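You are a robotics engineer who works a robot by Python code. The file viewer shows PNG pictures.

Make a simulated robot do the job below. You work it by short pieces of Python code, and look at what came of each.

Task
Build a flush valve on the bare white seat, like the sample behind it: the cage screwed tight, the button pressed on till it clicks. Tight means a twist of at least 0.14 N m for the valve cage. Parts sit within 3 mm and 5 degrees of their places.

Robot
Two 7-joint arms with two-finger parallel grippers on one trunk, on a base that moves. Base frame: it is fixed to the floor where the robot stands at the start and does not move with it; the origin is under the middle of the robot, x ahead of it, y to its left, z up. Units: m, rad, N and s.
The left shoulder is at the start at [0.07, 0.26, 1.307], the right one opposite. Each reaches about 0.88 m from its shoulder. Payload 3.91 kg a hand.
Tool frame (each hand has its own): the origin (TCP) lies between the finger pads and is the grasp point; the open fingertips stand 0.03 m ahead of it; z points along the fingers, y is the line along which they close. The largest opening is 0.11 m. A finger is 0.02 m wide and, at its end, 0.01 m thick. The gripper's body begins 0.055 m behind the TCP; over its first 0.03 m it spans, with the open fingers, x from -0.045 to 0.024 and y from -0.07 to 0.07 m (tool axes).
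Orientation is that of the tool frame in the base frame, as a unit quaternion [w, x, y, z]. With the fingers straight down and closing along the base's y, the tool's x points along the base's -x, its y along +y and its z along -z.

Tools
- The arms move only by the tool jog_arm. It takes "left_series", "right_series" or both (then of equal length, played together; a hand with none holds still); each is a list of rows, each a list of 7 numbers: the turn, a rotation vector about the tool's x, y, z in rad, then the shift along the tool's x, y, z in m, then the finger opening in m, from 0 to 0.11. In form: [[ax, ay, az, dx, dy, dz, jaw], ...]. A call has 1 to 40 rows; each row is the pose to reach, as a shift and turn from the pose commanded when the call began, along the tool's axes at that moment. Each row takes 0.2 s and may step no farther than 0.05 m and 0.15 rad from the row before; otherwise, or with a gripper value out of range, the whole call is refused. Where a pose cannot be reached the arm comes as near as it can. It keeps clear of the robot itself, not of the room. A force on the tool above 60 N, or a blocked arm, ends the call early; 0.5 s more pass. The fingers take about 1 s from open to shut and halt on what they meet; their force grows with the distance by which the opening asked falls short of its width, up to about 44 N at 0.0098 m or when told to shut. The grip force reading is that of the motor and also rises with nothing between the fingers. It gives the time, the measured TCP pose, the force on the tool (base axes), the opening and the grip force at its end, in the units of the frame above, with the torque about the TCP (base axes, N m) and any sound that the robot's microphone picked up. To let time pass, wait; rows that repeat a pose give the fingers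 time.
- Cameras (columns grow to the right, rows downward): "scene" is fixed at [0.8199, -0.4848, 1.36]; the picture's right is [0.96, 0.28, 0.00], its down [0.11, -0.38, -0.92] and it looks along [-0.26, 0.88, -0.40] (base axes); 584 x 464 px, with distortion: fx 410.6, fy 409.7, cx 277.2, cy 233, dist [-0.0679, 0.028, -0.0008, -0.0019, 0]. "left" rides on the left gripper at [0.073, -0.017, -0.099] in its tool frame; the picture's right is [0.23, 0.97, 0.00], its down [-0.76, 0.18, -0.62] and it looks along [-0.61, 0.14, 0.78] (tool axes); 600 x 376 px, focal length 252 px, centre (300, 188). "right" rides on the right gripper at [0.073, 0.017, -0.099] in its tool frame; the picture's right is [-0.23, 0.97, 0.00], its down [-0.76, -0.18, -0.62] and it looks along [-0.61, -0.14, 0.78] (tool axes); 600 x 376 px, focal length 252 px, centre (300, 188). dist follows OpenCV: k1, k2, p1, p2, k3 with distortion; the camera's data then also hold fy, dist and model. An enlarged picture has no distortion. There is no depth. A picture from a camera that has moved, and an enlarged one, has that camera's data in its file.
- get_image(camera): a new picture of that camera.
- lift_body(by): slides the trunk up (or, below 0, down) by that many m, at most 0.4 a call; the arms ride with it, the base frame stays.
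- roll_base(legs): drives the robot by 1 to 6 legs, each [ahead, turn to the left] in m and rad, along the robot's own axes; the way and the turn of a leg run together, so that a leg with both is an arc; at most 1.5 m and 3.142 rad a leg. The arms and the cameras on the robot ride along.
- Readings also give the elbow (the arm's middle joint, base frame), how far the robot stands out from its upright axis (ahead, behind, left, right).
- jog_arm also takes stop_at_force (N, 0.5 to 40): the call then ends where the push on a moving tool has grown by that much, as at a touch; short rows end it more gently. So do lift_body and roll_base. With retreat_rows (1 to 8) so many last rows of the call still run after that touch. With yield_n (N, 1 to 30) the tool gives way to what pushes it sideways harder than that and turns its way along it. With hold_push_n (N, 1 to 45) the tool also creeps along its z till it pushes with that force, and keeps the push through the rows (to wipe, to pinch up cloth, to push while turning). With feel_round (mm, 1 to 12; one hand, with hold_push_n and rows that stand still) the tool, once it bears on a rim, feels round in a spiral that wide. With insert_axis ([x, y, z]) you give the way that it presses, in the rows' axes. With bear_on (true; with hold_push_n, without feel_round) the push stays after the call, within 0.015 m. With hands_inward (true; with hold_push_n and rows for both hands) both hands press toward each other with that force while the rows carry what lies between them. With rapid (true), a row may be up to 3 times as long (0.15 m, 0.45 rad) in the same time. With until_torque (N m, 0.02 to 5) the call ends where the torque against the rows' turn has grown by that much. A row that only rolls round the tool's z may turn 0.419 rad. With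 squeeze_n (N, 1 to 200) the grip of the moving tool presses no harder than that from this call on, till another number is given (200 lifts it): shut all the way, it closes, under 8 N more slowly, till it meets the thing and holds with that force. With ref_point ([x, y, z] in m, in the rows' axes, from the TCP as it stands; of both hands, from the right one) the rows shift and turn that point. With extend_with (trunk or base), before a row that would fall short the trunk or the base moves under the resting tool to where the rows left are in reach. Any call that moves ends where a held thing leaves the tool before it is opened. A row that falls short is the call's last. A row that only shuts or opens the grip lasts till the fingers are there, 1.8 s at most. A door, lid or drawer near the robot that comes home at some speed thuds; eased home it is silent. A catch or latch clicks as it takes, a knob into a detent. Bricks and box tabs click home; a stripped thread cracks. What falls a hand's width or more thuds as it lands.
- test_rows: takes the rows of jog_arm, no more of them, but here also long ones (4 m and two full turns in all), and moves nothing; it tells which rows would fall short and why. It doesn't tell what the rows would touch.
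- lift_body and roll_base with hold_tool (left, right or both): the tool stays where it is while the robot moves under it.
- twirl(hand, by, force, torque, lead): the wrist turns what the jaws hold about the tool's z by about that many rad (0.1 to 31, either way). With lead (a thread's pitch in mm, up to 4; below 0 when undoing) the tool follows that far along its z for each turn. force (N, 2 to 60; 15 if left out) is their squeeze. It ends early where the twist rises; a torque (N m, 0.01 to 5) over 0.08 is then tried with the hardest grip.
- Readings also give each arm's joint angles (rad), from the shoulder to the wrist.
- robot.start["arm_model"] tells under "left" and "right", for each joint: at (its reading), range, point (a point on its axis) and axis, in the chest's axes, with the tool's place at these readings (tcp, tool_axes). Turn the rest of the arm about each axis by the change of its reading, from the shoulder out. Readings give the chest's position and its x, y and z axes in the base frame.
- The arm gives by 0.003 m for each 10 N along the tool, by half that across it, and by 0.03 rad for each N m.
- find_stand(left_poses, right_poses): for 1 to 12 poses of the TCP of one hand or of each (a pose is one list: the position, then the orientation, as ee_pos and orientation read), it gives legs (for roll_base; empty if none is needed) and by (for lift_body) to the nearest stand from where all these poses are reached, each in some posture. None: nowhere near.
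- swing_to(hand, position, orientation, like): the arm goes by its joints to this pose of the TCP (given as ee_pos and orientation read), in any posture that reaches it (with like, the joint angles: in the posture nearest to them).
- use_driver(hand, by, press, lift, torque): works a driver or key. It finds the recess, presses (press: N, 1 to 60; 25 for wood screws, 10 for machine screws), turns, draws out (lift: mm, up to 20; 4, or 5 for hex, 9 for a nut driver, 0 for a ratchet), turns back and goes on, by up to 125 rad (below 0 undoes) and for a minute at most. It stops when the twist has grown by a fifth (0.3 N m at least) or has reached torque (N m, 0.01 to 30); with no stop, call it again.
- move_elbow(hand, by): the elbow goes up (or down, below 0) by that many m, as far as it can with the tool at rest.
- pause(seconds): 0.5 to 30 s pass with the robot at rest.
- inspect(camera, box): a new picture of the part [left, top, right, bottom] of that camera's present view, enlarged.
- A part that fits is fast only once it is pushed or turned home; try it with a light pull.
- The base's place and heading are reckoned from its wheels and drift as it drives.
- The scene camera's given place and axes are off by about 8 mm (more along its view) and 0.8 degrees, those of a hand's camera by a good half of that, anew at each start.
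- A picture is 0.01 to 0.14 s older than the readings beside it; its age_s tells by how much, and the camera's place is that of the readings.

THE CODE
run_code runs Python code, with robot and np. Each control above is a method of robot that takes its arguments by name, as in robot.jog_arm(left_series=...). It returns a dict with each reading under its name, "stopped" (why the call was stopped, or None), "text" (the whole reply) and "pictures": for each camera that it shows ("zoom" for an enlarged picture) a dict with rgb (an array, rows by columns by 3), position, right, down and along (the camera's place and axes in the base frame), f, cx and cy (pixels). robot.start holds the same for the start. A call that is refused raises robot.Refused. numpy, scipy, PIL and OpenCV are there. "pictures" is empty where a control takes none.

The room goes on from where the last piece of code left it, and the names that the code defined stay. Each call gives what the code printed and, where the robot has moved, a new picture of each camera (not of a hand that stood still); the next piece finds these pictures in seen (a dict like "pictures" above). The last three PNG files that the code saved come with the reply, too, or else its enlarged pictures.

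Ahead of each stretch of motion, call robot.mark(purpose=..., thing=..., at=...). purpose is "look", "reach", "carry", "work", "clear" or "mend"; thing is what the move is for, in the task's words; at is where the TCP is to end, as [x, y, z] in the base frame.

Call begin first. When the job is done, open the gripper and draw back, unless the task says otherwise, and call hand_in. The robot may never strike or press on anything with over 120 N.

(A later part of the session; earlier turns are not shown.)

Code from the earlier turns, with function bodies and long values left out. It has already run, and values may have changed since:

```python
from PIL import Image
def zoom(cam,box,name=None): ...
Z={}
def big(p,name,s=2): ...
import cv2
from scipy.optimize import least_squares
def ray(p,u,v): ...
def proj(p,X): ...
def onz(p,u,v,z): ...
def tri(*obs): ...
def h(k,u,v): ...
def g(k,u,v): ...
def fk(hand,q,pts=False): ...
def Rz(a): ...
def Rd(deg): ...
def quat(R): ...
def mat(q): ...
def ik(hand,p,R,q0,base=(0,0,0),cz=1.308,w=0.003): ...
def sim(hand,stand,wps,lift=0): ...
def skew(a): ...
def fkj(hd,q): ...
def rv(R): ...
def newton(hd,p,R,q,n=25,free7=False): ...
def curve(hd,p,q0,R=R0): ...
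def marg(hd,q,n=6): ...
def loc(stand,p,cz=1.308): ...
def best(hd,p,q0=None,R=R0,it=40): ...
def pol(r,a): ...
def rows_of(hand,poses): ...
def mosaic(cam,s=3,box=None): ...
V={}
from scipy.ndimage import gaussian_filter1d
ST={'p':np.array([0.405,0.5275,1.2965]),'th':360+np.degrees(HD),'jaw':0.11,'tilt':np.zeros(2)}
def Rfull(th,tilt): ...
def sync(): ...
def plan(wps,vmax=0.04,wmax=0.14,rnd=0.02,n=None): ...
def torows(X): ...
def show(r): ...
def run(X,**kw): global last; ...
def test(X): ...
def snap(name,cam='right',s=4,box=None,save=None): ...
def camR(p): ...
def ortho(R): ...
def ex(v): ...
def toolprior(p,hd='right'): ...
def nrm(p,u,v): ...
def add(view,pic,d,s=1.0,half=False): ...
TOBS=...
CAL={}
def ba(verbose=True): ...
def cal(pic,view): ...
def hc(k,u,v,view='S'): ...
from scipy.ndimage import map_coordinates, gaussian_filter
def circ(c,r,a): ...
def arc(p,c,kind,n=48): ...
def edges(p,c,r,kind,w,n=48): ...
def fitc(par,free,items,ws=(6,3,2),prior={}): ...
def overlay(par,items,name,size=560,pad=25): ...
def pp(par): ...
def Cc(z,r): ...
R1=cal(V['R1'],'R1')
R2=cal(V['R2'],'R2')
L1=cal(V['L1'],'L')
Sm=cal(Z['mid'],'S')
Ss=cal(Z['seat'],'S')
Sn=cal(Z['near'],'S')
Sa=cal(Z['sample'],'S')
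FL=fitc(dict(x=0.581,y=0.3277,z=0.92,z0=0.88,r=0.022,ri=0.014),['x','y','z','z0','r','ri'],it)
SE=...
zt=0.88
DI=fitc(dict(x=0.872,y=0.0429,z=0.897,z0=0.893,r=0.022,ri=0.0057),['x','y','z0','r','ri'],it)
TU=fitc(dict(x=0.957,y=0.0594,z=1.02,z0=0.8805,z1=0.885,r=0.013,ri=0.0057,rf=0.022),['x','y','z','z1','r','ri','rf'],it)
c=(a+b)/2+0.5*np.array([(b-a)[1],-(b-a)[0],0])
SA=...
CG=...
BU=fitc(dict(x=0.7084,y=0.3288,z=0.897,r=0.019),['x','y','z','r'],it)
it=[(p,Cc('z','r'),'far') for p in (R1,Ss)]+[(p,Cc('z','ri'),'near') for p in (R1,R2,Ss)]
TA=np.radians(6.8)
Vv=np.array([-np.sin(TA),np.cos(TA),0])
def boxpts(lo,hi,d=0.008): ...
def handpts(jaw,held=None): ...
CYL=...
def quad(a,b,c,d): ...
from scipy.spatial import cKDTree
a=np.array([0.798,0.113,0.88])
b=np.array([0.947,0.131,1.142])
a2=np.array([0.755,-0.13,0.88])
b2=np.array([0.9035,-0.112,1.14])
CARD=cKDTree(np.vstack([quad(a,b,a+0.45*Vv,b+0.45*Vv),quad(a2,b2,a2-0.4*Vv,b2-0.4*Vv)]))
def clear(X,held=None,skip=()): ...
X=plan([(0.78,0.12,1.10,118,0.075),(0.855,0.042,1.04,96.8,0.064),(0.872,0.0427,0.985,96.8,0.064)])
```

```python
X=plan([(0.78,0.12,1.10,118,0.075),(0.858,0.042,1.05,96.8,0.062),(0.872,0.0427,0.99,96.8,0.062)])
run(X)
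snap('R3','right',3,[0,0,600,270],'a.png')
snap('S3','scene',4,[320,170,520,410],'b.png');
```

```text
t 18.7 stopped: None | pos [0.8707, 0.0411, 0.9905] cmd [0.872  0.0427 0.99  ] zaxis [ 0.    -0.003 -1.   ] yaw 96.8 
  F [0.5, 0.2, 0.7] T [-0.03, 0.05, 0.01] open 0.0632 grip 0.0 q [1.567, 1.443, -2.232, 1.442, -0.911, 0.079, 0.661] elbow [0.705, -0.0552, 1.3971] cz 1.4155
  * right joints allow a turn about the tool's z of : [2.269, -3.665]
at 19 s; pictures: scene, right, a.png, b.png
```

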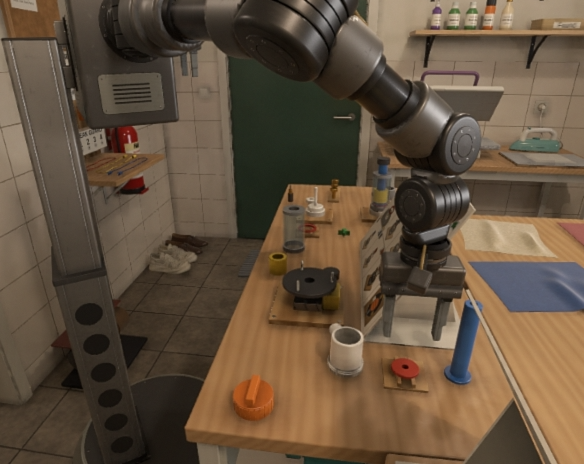

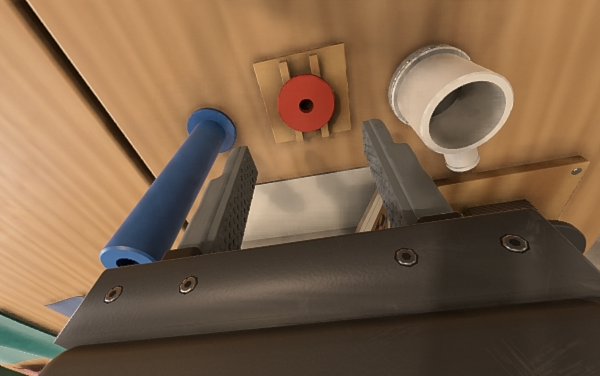

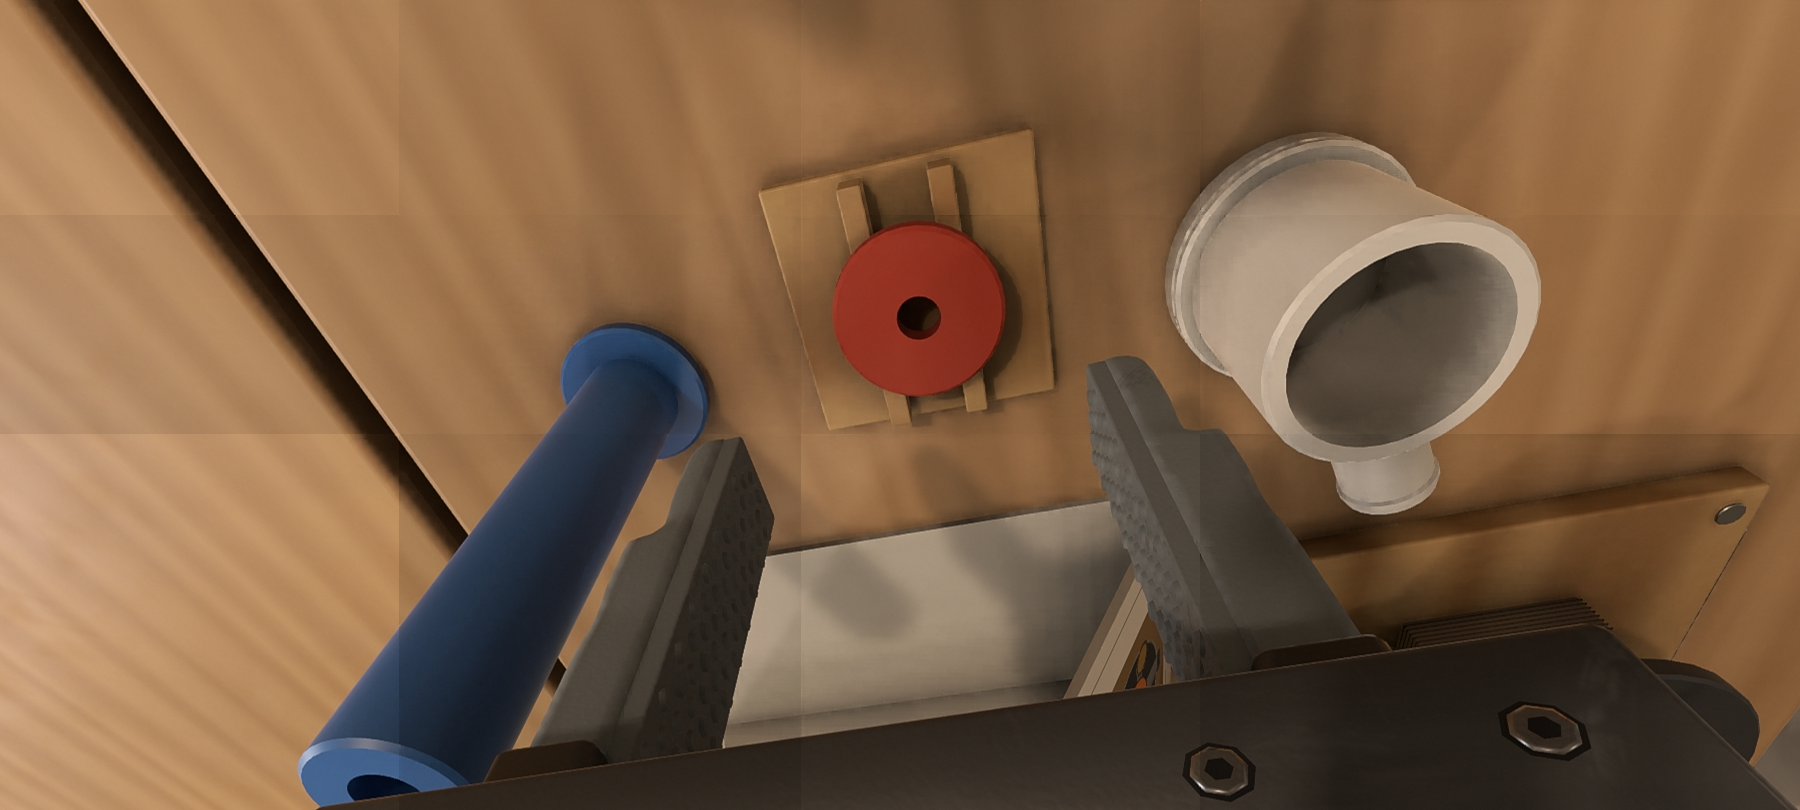

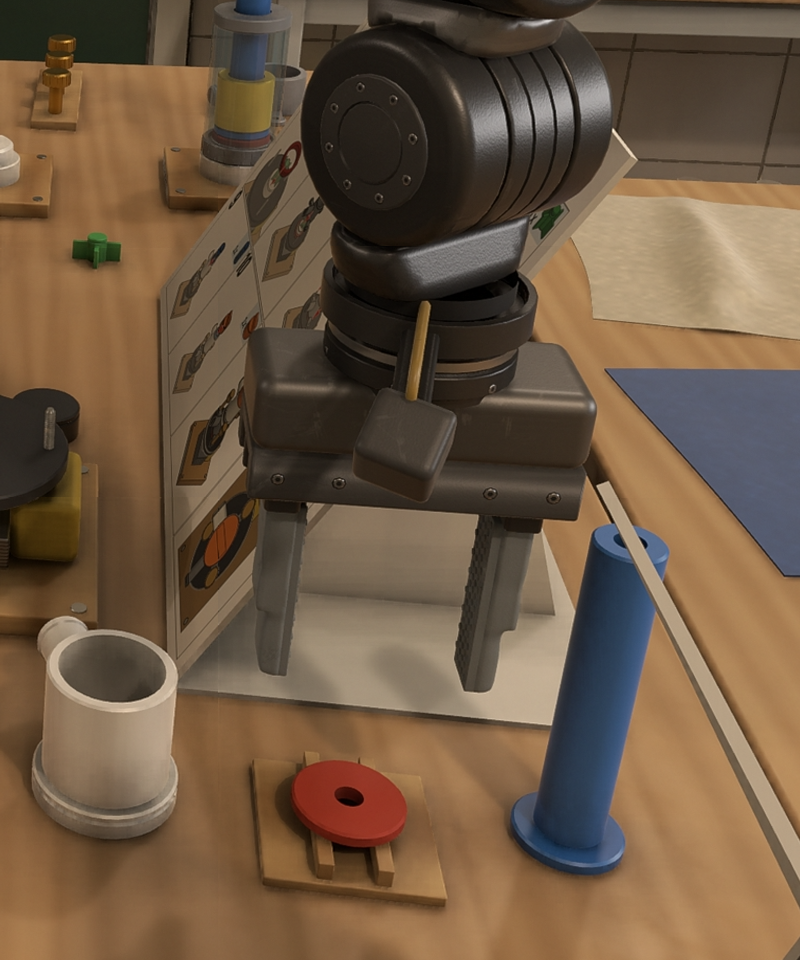

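```python
add('R3',V['R3'],dict(ps_a=(1730,513),disc=(919,317.5)))
add('R3',V['R3'],dict(h1=(1031,133),h2=(760,192),h3=(1053,388),h4=(828,429)),2)
add('S',Z['near'],dict(disc=(330,630)),1,True)
add('S',Z['near'],dict(h1=(157,797),h2=(525,838),h3=(138,557),h4=(472,591)),1.5,True)
TOBS+=[('S','R3',(0.01,0.0321,0.03),nrm(V['S3'],287,677),2/V['S3']['f']),('S','R3',(0.01,-0.0321,0.03),nrm(V['S3'],463,690),2/V['S3']['f'])]
ba()
print({k:CAL['P'][k] for k in ('disc','h1','h2','h3','h4','pin','vs_a')},CAL['tools']['R3'])
R3=cal(V['R3'],'R3');Sn=cal(Z['near'],'S')
it=[]
for p in (R3,Sn): it+=[(p,Cc('z','ri'),'all'),(p,Cc('z-0.001','r'),'far'),(p,Cc('z0','r'),'near')]
DI=fitc(dict(x=CAL['P']['disc'][0],y=CAL['P']['disc'][1],z=CAL['P']['disc'][2],z0=CAL['P']['disc'][2]-0.005,r=0.022,ri=0.0056),['x','y','z','z0','r','ri'],it,(3,2,2));pp(DI);overlay(DI,it,'a.png')
it=[(Sn,Cc('z','ri'),(-120,0)),(Sn,Cc('z-0.001','r'),(-150,0)),(R3,Cc('z','ri'),(-60,20)),(R3,Cc('z-0.001','r'),(-60,30))]
for p in (R3,Sn): it+=[(p,Cc('z1','r'),'near'),(p,Cc('z0','rf'),'near'),(p,Cc('z1-0.001','rf'),(-125,-95)),(p,Cc('z1-0.001','rf'),(95,125))]
TU=fitc(TU,['x','y','z','z0','z1','r','ri','rf'],it);pp(TU);overlay(TU,it,'b.png')
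```

```text
he [-0.0013 -0.0033  0.0023  0.0066 -0.0019 -0.0009] sd [0.0005 0.0003 0.0006 0.0011 0.0014 0.0014]
S [-0.0088 -0.0198  0.0006 -0.0058  0.0104 -0.0221] L [ 0.0059  0.0045 -0.0055  0.0038  0.0027  0.0029] fing [-0.0002  0.0003 -0.0005]
R1 [-0.0002  0.0003 -0.     -0.0001  0.0001 -0.0002]
R2 [-0.     -0.0006  0.      0.0003  0.0001  0.0007]
R3 [ 0.0002  0.0002  0.0001  0.0002  0.0001 -0.0002]
rms 0.4678958758876615 []
tool obs [-0.6 -0.6  1.1 -0.5  0.3 -0.3 -0.4 -0.5 -0.   0.4 -0.8  0.1  0.5 -1.2 -0.1 -0.3 -0.3  0.2]
{'disc': array([0.8711, 0.0388, 0.8987]), 'h1': array([0.8405, 0.0035, 0.8816]), 'h2': array([0.9077, 0.0088, 0.883 ]), 'h3': array([0.8346, 0.0697, 0.883 ]), 'h4': array([0.9018, 0.0754, 0.8839]), 'pin': array([0.6033, 0.6946, 0.9797]), 'vs_a': array([0.5629, 0.6437, 0.8924])} (array([0.8721, 0.0406, 0.9905]), array([[ 0.1163, -0.9932,  0.0004],
       [-0.9932, -0.1163, -0.0025],
       [ 0.0025, -0.0001, -1.    ]]))
{'x': 0.8712, 'y': 0.039, 'z': 0.8984, 'z0': 0.8931, 'r': 0.0219, 'ri': 0.0056, '_mad': 0.2271}
{'x': 0.9564, 'y': 0.0586, 'z': 1.0197, 'z0': 0.8845, 'z1': 0.8859, 'r': 0.0128, 'ri': 0.0055, 'rf': 0.0209, '_mad': 0.3483}
at 19 s; pictures: a.png, b.png
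```

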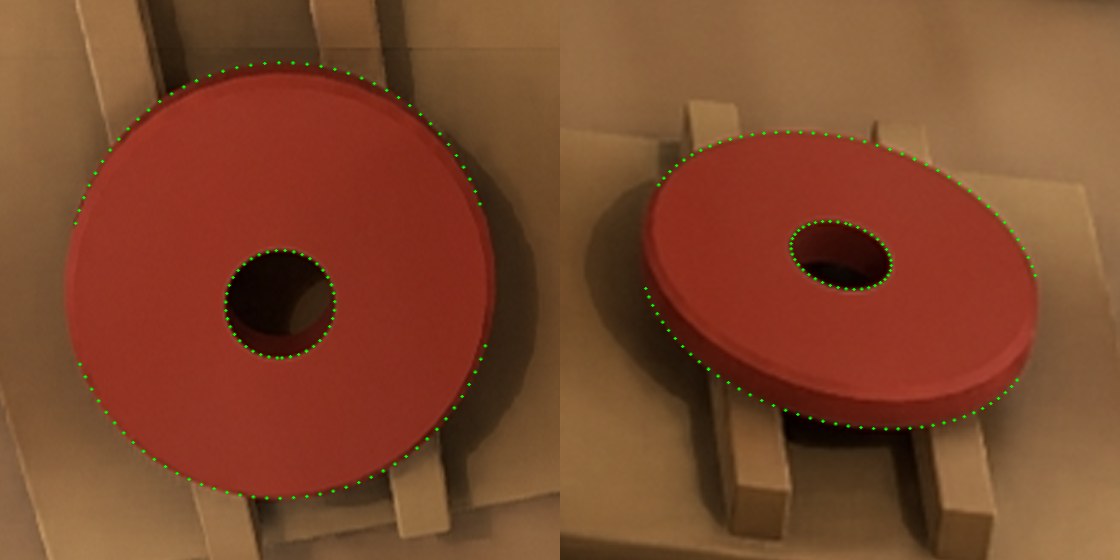

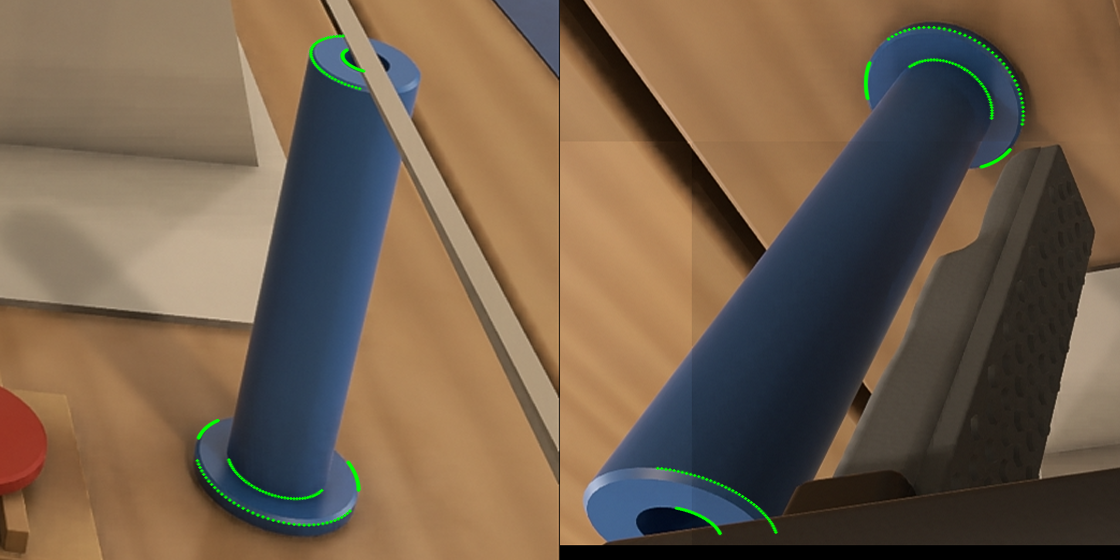

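```python
off=CAL['tools']['R3'][0]-ST['p'];print(off)
ST['p']=ST['p']+off   # from here on my commanded pose is in the fitted frame
CYL['tube']=(0.9564,0.058,0.013,1.02);CYL['flange']=(0.9564,0.058,0.022,0.886);CYL['housing']=(0.777,0.043,0.034,0.95)
robot.mark(purpose='reach',thing='red seal disc of the flush valve',at=[0.8712,0.039,0.9203])
X=plan([(0.8712,0.039,0.9203,95.5,0.058)],vmax=0.016);clear(X)
r=run(X)
if not r['stopped'] and np.linalg.norm(r['right_ft_force'])<4:
    r=run([[*ST['p'],ST['th'],0.0]]*2,squeeze_n=18)
snap('R4','right',4,[190,90,410,260],'a.png');
```

```text
[ 0.0001 -0.0021  0.0005]
clear {'card': (0.036, 1), 'tube': (0.013, 2), 'housing': (0.015, 3), 'table': (0.01, 6), 'flange': (0.025, 6)} of 7
t 20.4 stopped: None | pos [0.8713, 0.0406, 0.9193] cmd [0.8712 0.039  0.9203] zaxis [-0.001  0.001 -1.   ] yaw 95.6 
  F [0.3, -0.4, -0.2] T [-0.04, -0.02, -0.02] open 0.0599 grip 0.1 q [1.236, 1.323, -2.145, 1.3, -0.677, 0.133, 0.719] elbow [0.7245, -0.0196, 1.3621] cz 1.4157
  * right joints allow a turn about the tool's z of : [2.269, -3.84]
t 22.3 stopped: None | pos [0.8713, 0.0407, 0.9195] cmd [0.8712 0.039  0.9203] zaxis [-0.001  0.001 -1.   ] yaw 95.6 
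  F [-0.9, -1.0, -0.6] T [-0.03, 0.0, 0.01] open 0.0431 grip 16.2 q [1.236, 1.323, -2.143, 1.299, -0.679, 0.134, 0.717] elbow [0.7245, -0.0196, 1.3621] cz 1.4157
  * left_mean force : [0.13, -0.24, 0.0]
  * right_mean force : [0.03, 0.03, 0.31]
  * right joints allow a turn about the tool's z of : [2.269, -3.84]
at 22 s; pictures: scene, right, a.png
```

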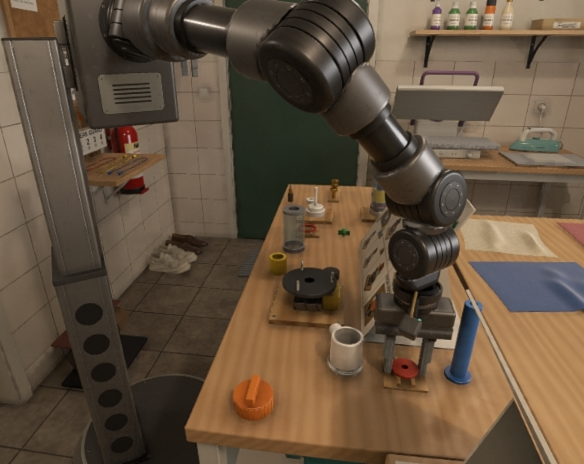

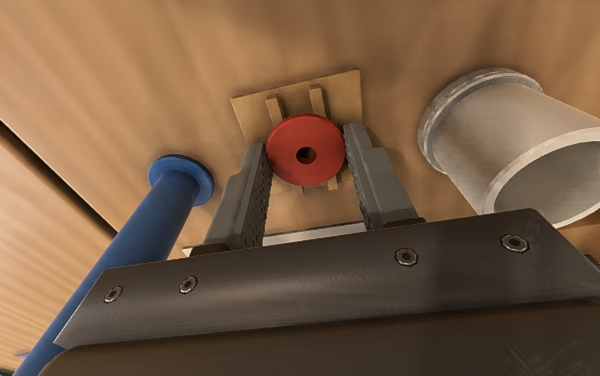

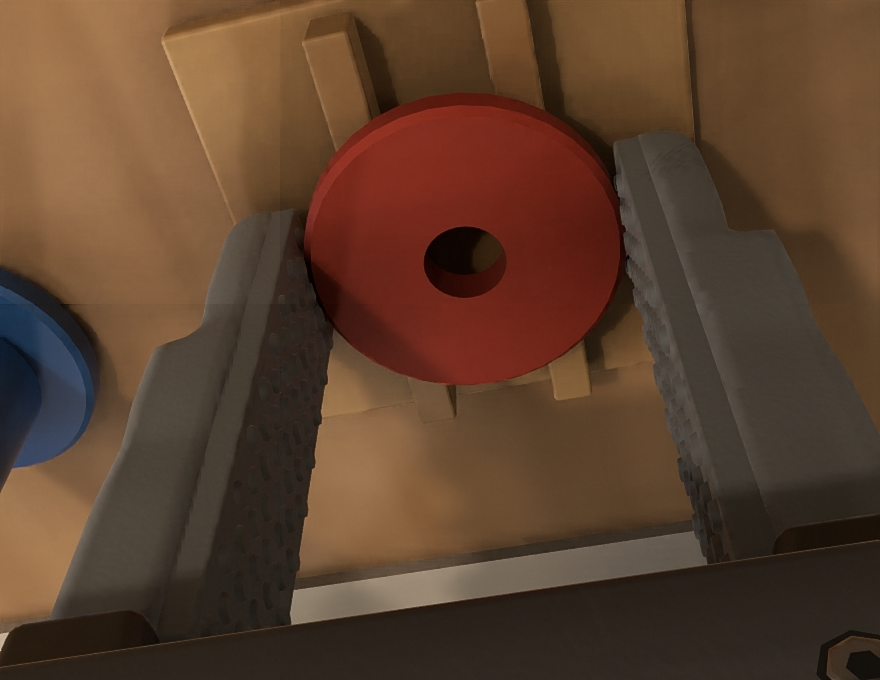

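```python
SX,SY=0.6031,0.6946
robot.mark(purpose='carry',thing='red seal disc onto the white seat',at=[SX,SY,0.951])
X=plan([(0.8712,0.039,1.01,95.5,0),(0.76,0.11,1.05,100,0),(0.69,0.36,1.06,105,0),(SX,SY,1.05,110,0),(SX,SY,1.017,110,0)],rnd=0.022)
Xc=X.copy();Xc[:,4]=0.044;clear(Xc,held=[(0.022,0.021,0.028)]);test(X)
r=run(X)
snap('R5','right',4,[150,10,450,200],'a.png')
snap('S5','scene',6,[270,150,367,227],'b.png')
snap('L5','left',6,[0,45,100,135],'c.png');
```

```text
clear {'card': (0.037, 4), 'table': (0.018, 0), 'tube': (0.014, 1), 'flange': (0.034, 0), 'housing': (0.022, 0), 'cage': (0.033, 16), 'pin': (0.018, 24)} of 25
25 every row is in reach
t 27.7 stopped: None | pos [0.6012, 0.6976, 1.0156] cmd [0.6031 0.6946 1.017 ] zaxis [-0.001 -0.002 -1.   ] yaw 110.0 
  F [0.5, 0.3, 1.0] T [0.04, 0.0, -0.02] open 0.0431 grip 15.7 q [1.487, -0.127, -2.03, 0.991, -1.147, 0.171, 1.576] elbow [0.6194, 0.4779, 1.3725] cz 1.4153
  * right joints allow a turn about the tool's z of : [1.571, -4.887]
at 28 s; pictures: scene, right, a.png, b.png, c.png
```

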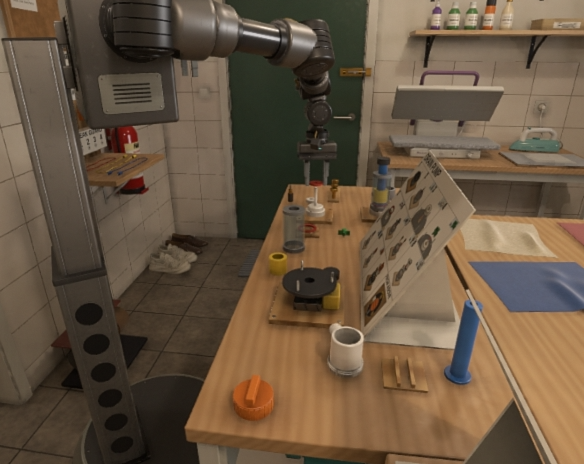

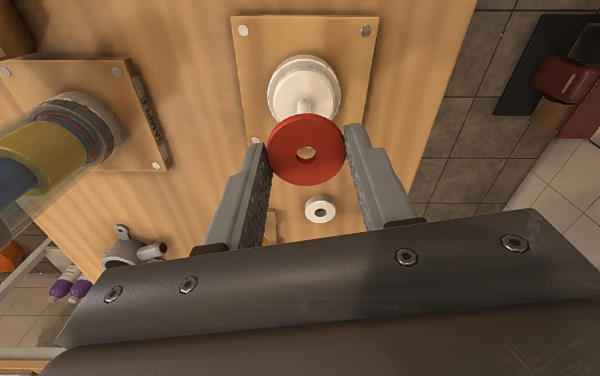

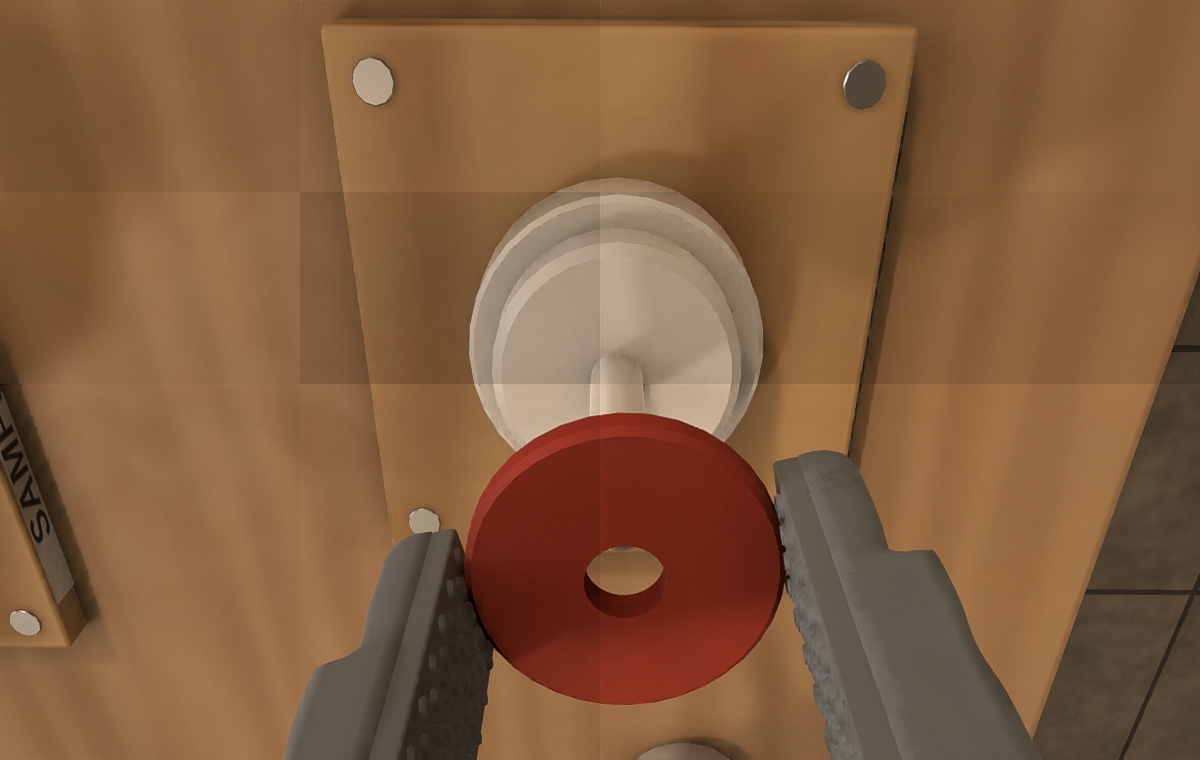

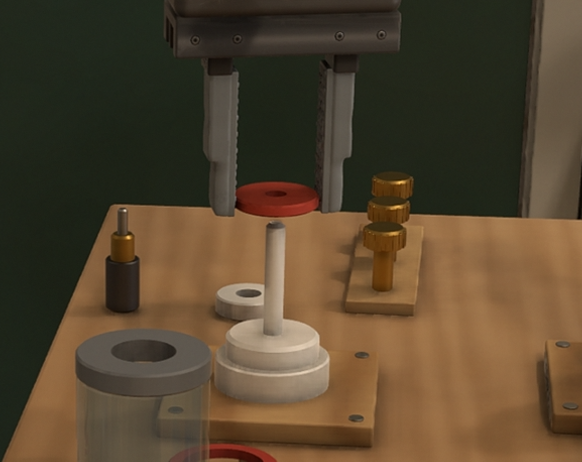

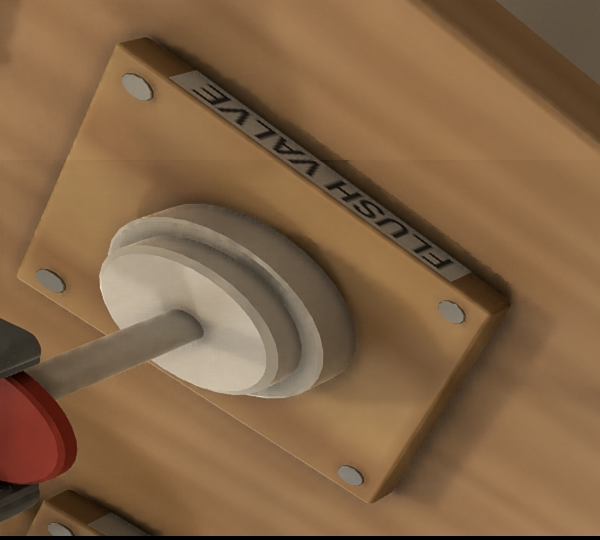

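```python
snap('R5w','right',3,[0,0,400,250])
def guess(name):
    t,R=toolprior(V[name]);return (t+R@CAL['he'][0],R@CAL['he'][1])
FEAT={k:(0.004,'all') for k in ('vs_a','vs_b','vs_c','vs_d','ss_a','ss_b')}
def auto(pic,cam,k,uv=None):
    p=cal(pic,cam);X=CAL['P'][k]
    if uv is not None: X=onz(p,*uv,X[2])
    r_={'washer':0.0052}.get(k,0.004)
    q=fitc(dict(x=X[0],y=X[1],z=X[2],r=r_),['x','y','r'],[(p,Cc('z','r'),'all')],(4,3,2))
    return proj(p,[q['x'],q['y'],q['z']])[0],round(q['r'],4),round(q['_mad'],2)
for k,uv in dict(vs_c=(373,81),vs_a=(865,84),vs_d=(424,521.5),ss_b=(24,623)).items(): print(k,auto(V['R5'],guess('R5'),k,uv))
for k,uv in dict(ss_a=(117*3,72*3),washer=(321*3,214*3)).items(): print(k,auto(V['R5w'],guess('R5'),k,uv))
Image.fromarray(V['R5w']['rgb']).save('a.png')
```

```text
vs_c (array([372.582 ,  81.3648]), 0.0037, 0.2)
vs_a (array([865.2947,  85.2031]), 0.0038, 0.27)
vs_d (array([423.4887, 522.314 ]), 0.0037, 0.3)
ss_b (array([ 24.1441, 622.697 ]), 0.0038, 0.22)
ss_a (array([349.8715, 216.0902]), 0.0038, 0.23)
washer (array([962.2956, 641.8263]), 0.0056, 0.41)
at 28 s; pictures: a.png
```

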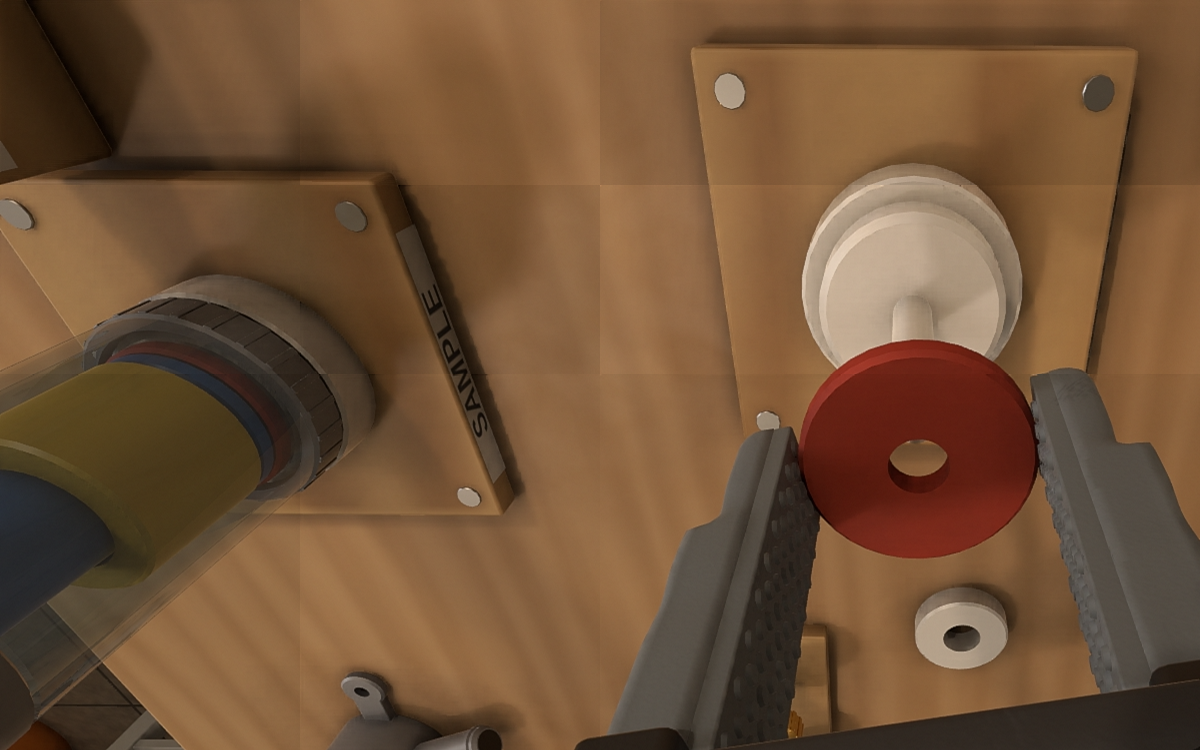

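```python
add('R5',V['R5'],dict(vs_c=(372.6,81.4),vs_a=(865.2,85.0),vs_d=(423.5,522.2),ss_b=(24.1,622.7)),0.7)
add('R5',V['R5w'],dict(ss_a=(349.9,216.1),washer=(961.3,638)),0.8)
ba()
print(CAL['P']['pin'],np.mean([CAL['P'][k] for k in ('vs_a','vs_b','vs_c','vs_d')],0),CAL['tools']['R5'])
R5=cal(V['R5'],'R5');S5=cal(V['S5'],'S');L1=cal(V['L1'],'L');R2=cal(V['R2'],'R2');R1=cal(V['R1'],'R1');Ss=cal(Z['seat'],'S')
it=[]
for p in (L1,R2,Ss,R5): it+=[(p,Cc('z0','r0'),'near'),(p,Cc('z1','r0'),'near'),(p,Cc('z2','r1'),'near'),(p,Cc('z3','rp'),'near')]
SE=fitc(SE,['x','y','z0','z1','z2','z3','r0','r1','rp'],it,(3,2,2));pp(SE);overlay(SE,it,'b.png',450)
it=[]
for p in (R5,S5): it+=[(p,Cc('z','ri'),'all'),(p,Cc('z-0.001','r'),'far'),(p,Cc('z0','r'),'near')]
t=CAL['tools']['R5'][0]
c=onz(R5,624,581,t[2]-0.021)
q=fitc(dict(x=c[0],y=c[1],z=c[2],z0=c[2]-0.005,r=0.022,ri=0.0056),['x','y','z','z0','r','ri'],it,(4,3,2));pp(q);overlay(q,it,'a.png')
print('in tool',CAL['tools']['R5'][1].T@([q['x'],q['y'],q['z']]-t))
```

```text
he [-0.0011 -0.0034  0.0021  0.0065 -0.0021 -0.0013] sd [0.0004 0.0003 0.0006 0.0011 0.0014 0.0013]
S [-0.0084 -0.0201  0.0007 -0.0057  0.0105 -0.0216] L [ 0.0049  0.0048 -0.0055  0.0041  0.0022  0.0031] fing [-0.0002  0.0004 -0.0005]
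R1 [-0.0006  0.0004  0.0001 -0.0002  0.0003 -0.    ]
R2 [-0.0002 -0.0004  0.      0.0004  0.0003  0.0008]
R3 [ 0.0003  0.0003  0.      0.0002  0.     -0.0003]
R5 [ 0.0004 -0.0004 -0.0001 -0.      0.0001 -0.0001]
rms 0.4630968431552382 []
tool obs [-0.7 -0.5  1.1 -0.5  0.4 -0.3 -0.4 -0.5 -0.1  0.4 -0.7  0.   0.6 -1.2 -0.1 -0.2 -0.2  0.3]
[0.6029 0.695  0.9796] [0.6029 0.6952 0.8924] (array([0.602 , 0.6962, 1.0157]), array([[ 0.3424, -0.9395, -0.0012],
       [-0.9395, -0.3424, -0.0016],
       [ 0.0011,  0.0017, -1.    ]]))
{'x': 0.6028, 'y': 0.6951, 'z0': 0.8917, 'z1': 0.9066, 'z2': 0.9177, 'z3': 0.9198, 'z4': 0.9791, 'r0': 0.0299, 'r1': 0.0243, 'rp': 0.0051, '_mad': 0.2498}
{'x': 0.6023, 'y': 0.6951, 'z': 0.995, 'z0': 0.9896, 'r': 0.0218, 'ri': 0.0056, '_mad': 0.2722}
in tool [ 0.0011 -0.      0.0207]
at 28 s; pictures: b.png, a.png
```

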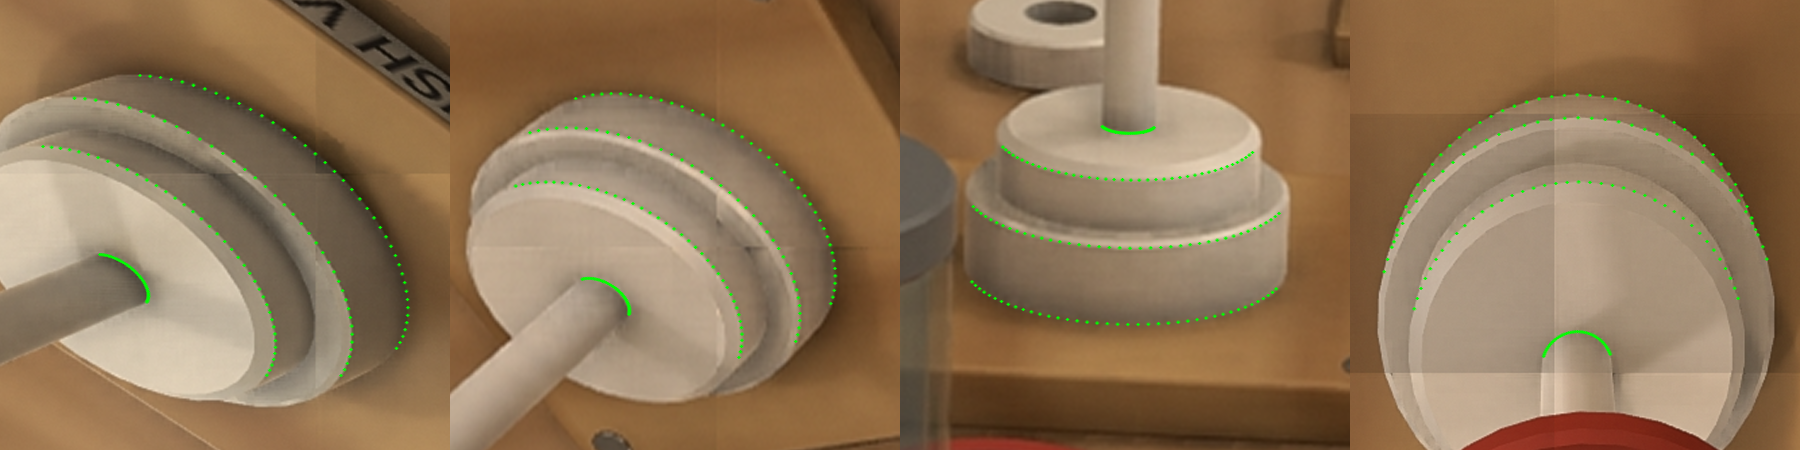

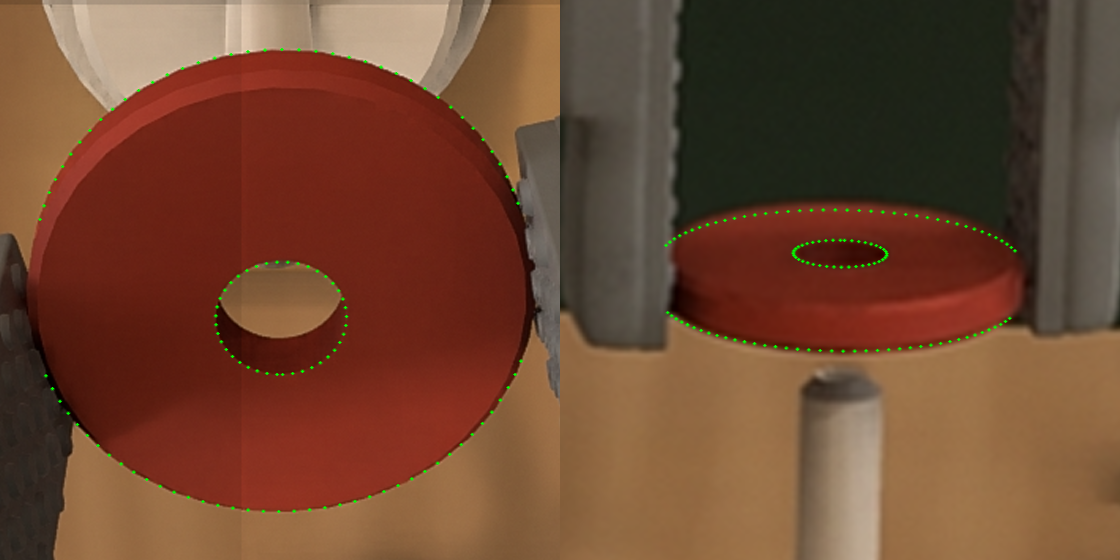

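```python
ST['p']=CAL['tools']['R5'][0].copy();SX,SY=0.6029,0.6951
tx,ty=ST['p'][0]+SX-q['x'],ST['p'][1]+SY-q['y']
X=plan([(tx,ty,1.010,110,0),(tx,ty,0.9503,110,0)],vmax=0.005,rnd=0.001)
r=run(X,stop_at_force=3)
snap('S6','scene',6,[270,150,367,227],'b.png')
snap('L6','left',6,[0,55,100,118],'c.png');
```

```text
t 30.8 stopped: stopped in row 13 (right hand): the force on the tool changed by as much as was asked; the commanded pose now lies on the row's line, as far along as the tool got | pos [0.6033, 0.6976, 0.9708] cmd [0.6025 0.6962 0.9503] zaxis [-0.002 -0.003 -1.   ] yaw 110.0 
  F [-0.3, -0.6, -0.7] T [0.02, 0.01, 0.03] open 0.0431 grip 16.7 q [1.395, -0.169, -2.079, 0.852, -1.093, 0.173, 1.51] elbow [0.6031, 0.4835, 1.3376] cz 1.4161
  * right joints allow a turn about the tool's z of : [2.793, -4.887]
  * stopped in row 13 (right hand) : the force on the tool changed by as much as was asked; the commanded pose now lies on the row's line, as far along as the tool got
at 31 s; pictures: scene, right, b.png, c.png
```

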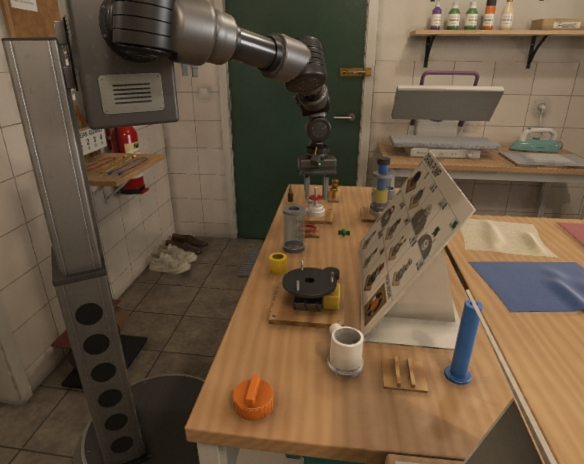

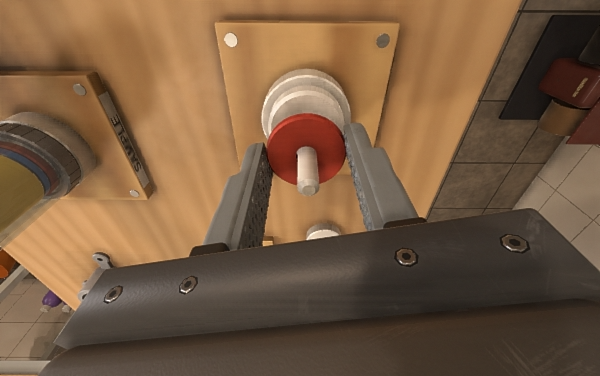

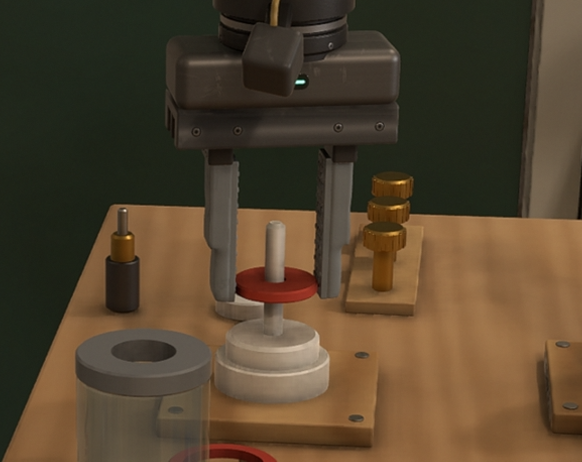

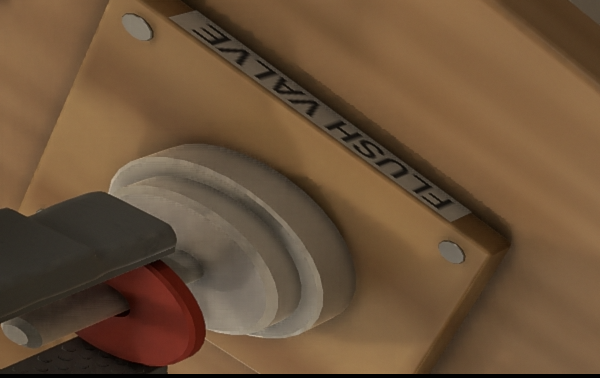

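```python
def locate(name,keys=('vs_a','vs_c','ss_a','ss_b'),verbose=True):
    pic=V[name];t0,R_0=toolprior(pic);he=CAL['he'];ob={}
    cam=guess(name)
    for k in keys:
        p=cal(pic,cam);X=CAL['P'][k]
        q=fitc(dict(x=X[0],y=X[1],z=X[2],r=0.0038),['x','y'],[(p,Cc('z','r'),'all')],(7,4,2))
        ob[k]=(proj(p,[q['x'],q['y'],q['z']])[0],q['_mad'])
    def tool(x): return t0+x[:3],ex(x[3:])@R_0
    def f(x):
        t,R=tool(x);p=cal(pic,(t+R@he[0],R@he[1]))
        return np.concatenate([(proj(p,CAL['P'][k])[0]-ob[k][0])/0.5 for k in ob]+[x[:3]/0.0008,x[3:]/0.0012])
    s=least_squares(f,np.zeros(6),x_scale=0.001,loss='soft_l1',f_scale=2);t,R=tool(s.x)
    CAL['tools'][name]=(t,R);CAL['cams'][name]=(t+R@he[0],R@he[1])
    if verbose: print('tool',t,'z',R[:,2],'prior',t0,'res',s.fun[:-6].round(1),'mad',[round(v[1],2) for v in ob.values()])
    return t,R
snap('R6','right',3,[0,0,400,250],'a.png')
t,R=locate('R6')
print('disc',t+R@[0.0011,0,0.0207],(SX,SY))
```

```text
tool [0.6029 0.6968 0.9698] z [-0.0018 -0.0029 -1.    ] prior [0.6042 0.6965 0.9702] res [-0.2 -0.3  0.1  0.1  0.2 -0.3  0.2  0.7] mad [0.41, 0.5, 0.34, 0.19]
disc [0.6033 0.6957 0.9491] (0.6029, 0.6951)
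at 31 s; pictures: a.png
```

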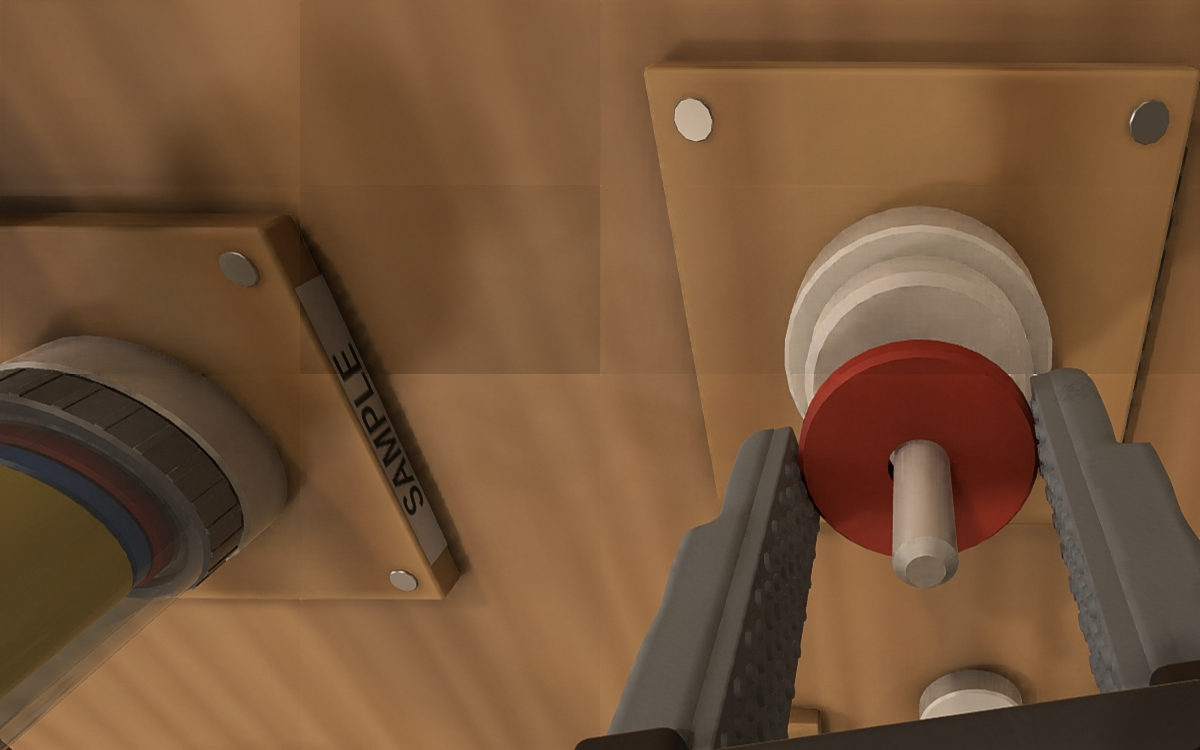

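```python
ST['p']=t.copy()
tx,ty=t[0]-0.0004,t[1]-0.0007
X=plan([(tx,ty,t[2]-0.004,110,0),(tx,ty,0.9503,110,0)],vmax=0.005,rnd=0.001)
r=run(X,stop_at_force=6)
if not r['stopped']:
    robot.mark(purpose='clear',thing='red seal disc on the seat',at=[float(tx),float(ty),1.04])
    r=run([[*ST['p'],110,0.056]])
snap('S7','scene',6,[270,150,367,227],'b.png');
```

```text
t 32.3 stopped: None | pos [0.6032, 0.6965, 0.9519] cmd [0.6025 0.6961 0.9503] zaxis [ 0.    -0.003 -1.   ] yaw 110.0 
  F [0.0, 0.8, -0.1] T [0.0, 0.0, 0.01] open 0.0431 grip 16.4 q [1.354, -0.188, -2.101, 0.787, -1.07, 0.178, 1.482] elbow [0.5936, 0.4845, 1.3215] cz 1.4161
  * right joints allow a turn about the tool's z of : [3.142, -4.887]
t 33.1 stopped: None | pos [0.6032, 0.6965, 0.9495] cmd [0.6025 0.6961 0.9503] zaxis [ 0.    -0.003 -1.   ] yaw 110.0 
  F [-0.2, -0.1, -0.4] T [-0.01, 0.0, 0.03] open 0.0564 grip 0.1 q [1.351, -0.192, -2.105, 0.78, -1.068, 0.18, 1.478] elbow [0.5951, 0.4842, 1.3185] cz 1.4161
  * left_mean force : [0.13, -0.15, 0.01]
  * right_mean force : [-0.06, -0.12, 0.01]
  * right joints allow a turn about the tool's z of : [3.142, -4.887]
at 33 s; pictures: scene, right, b.png
```

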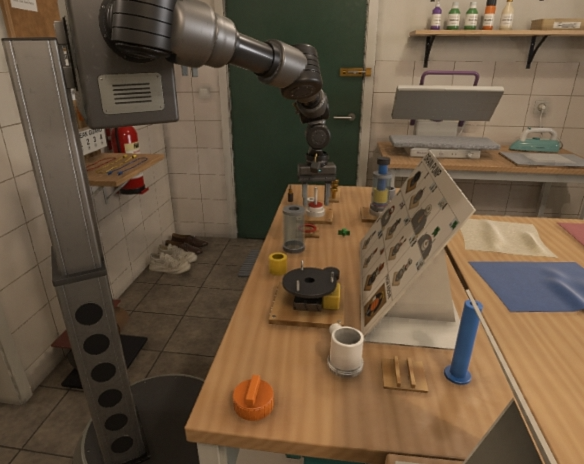

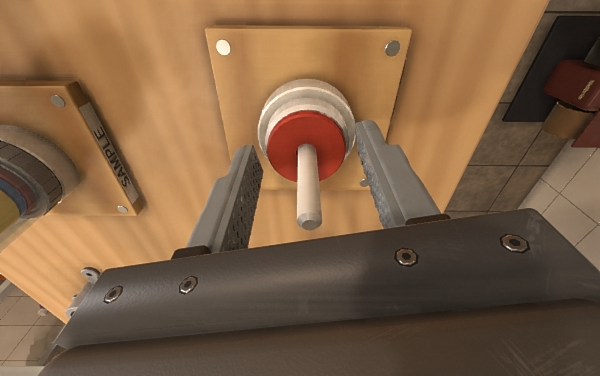

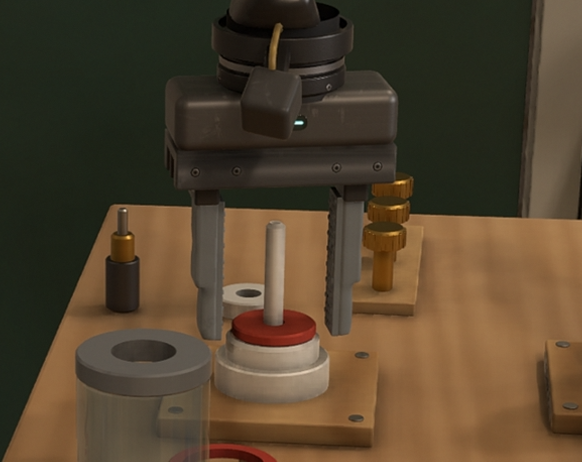

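```python
robot.mark(purpose='reach',thing='blue tube of the flush valve',at=[0.9564,0.058,1.005])
X=plan([(tx,ty,1.04,110,0.056),(0.69,0.36,1.07,105,0.056),(0.77,0.10,1.085,100,0.05),(0.87,0.045,1.085,96.8,0.05),(0.9560,0.059,1.085,96.8,0.05),(0.9560,0.059,1.055,96.8,0.05)],rnd=0.02)
clear(X);test(X)
r=run(X)
snap('R8','right',3,[100,0,600,250],'a.png')
snap('S8','scene',5,[420,215,535,390],'b.png');
```

```text
clear {'table': (0.048, 0), 'pin': (0.023, 1), 'seat': (0.008, 0), 'cage': (0.034, 8), 'tube': (0.013, 26), 'card': (0.028, 26)} of 27
27 every row is in reach
t 39.0 stopped: None | pos [0.9566, 0.0583, 1.0575] cmd [0.956 0.059 1.055] zaxis [-0.001 -0.001 -1.   ] yaw 96.9 
  F [-0.1, -0.7, 0.2] T [0.0, 0.02, -0.02] open 0.0504 grip 0.0 q [1.6, 1.286, -2.068, 1.063, -1.157, 0.23, 0.454] elbow [0.7436, 0.0036, 1.4058] cz 1.4159
  * right joints allow a turn about the tool's z of : [2.618, -3.491]
at 39 s; pictures: scene, right, a.png, b.png
```

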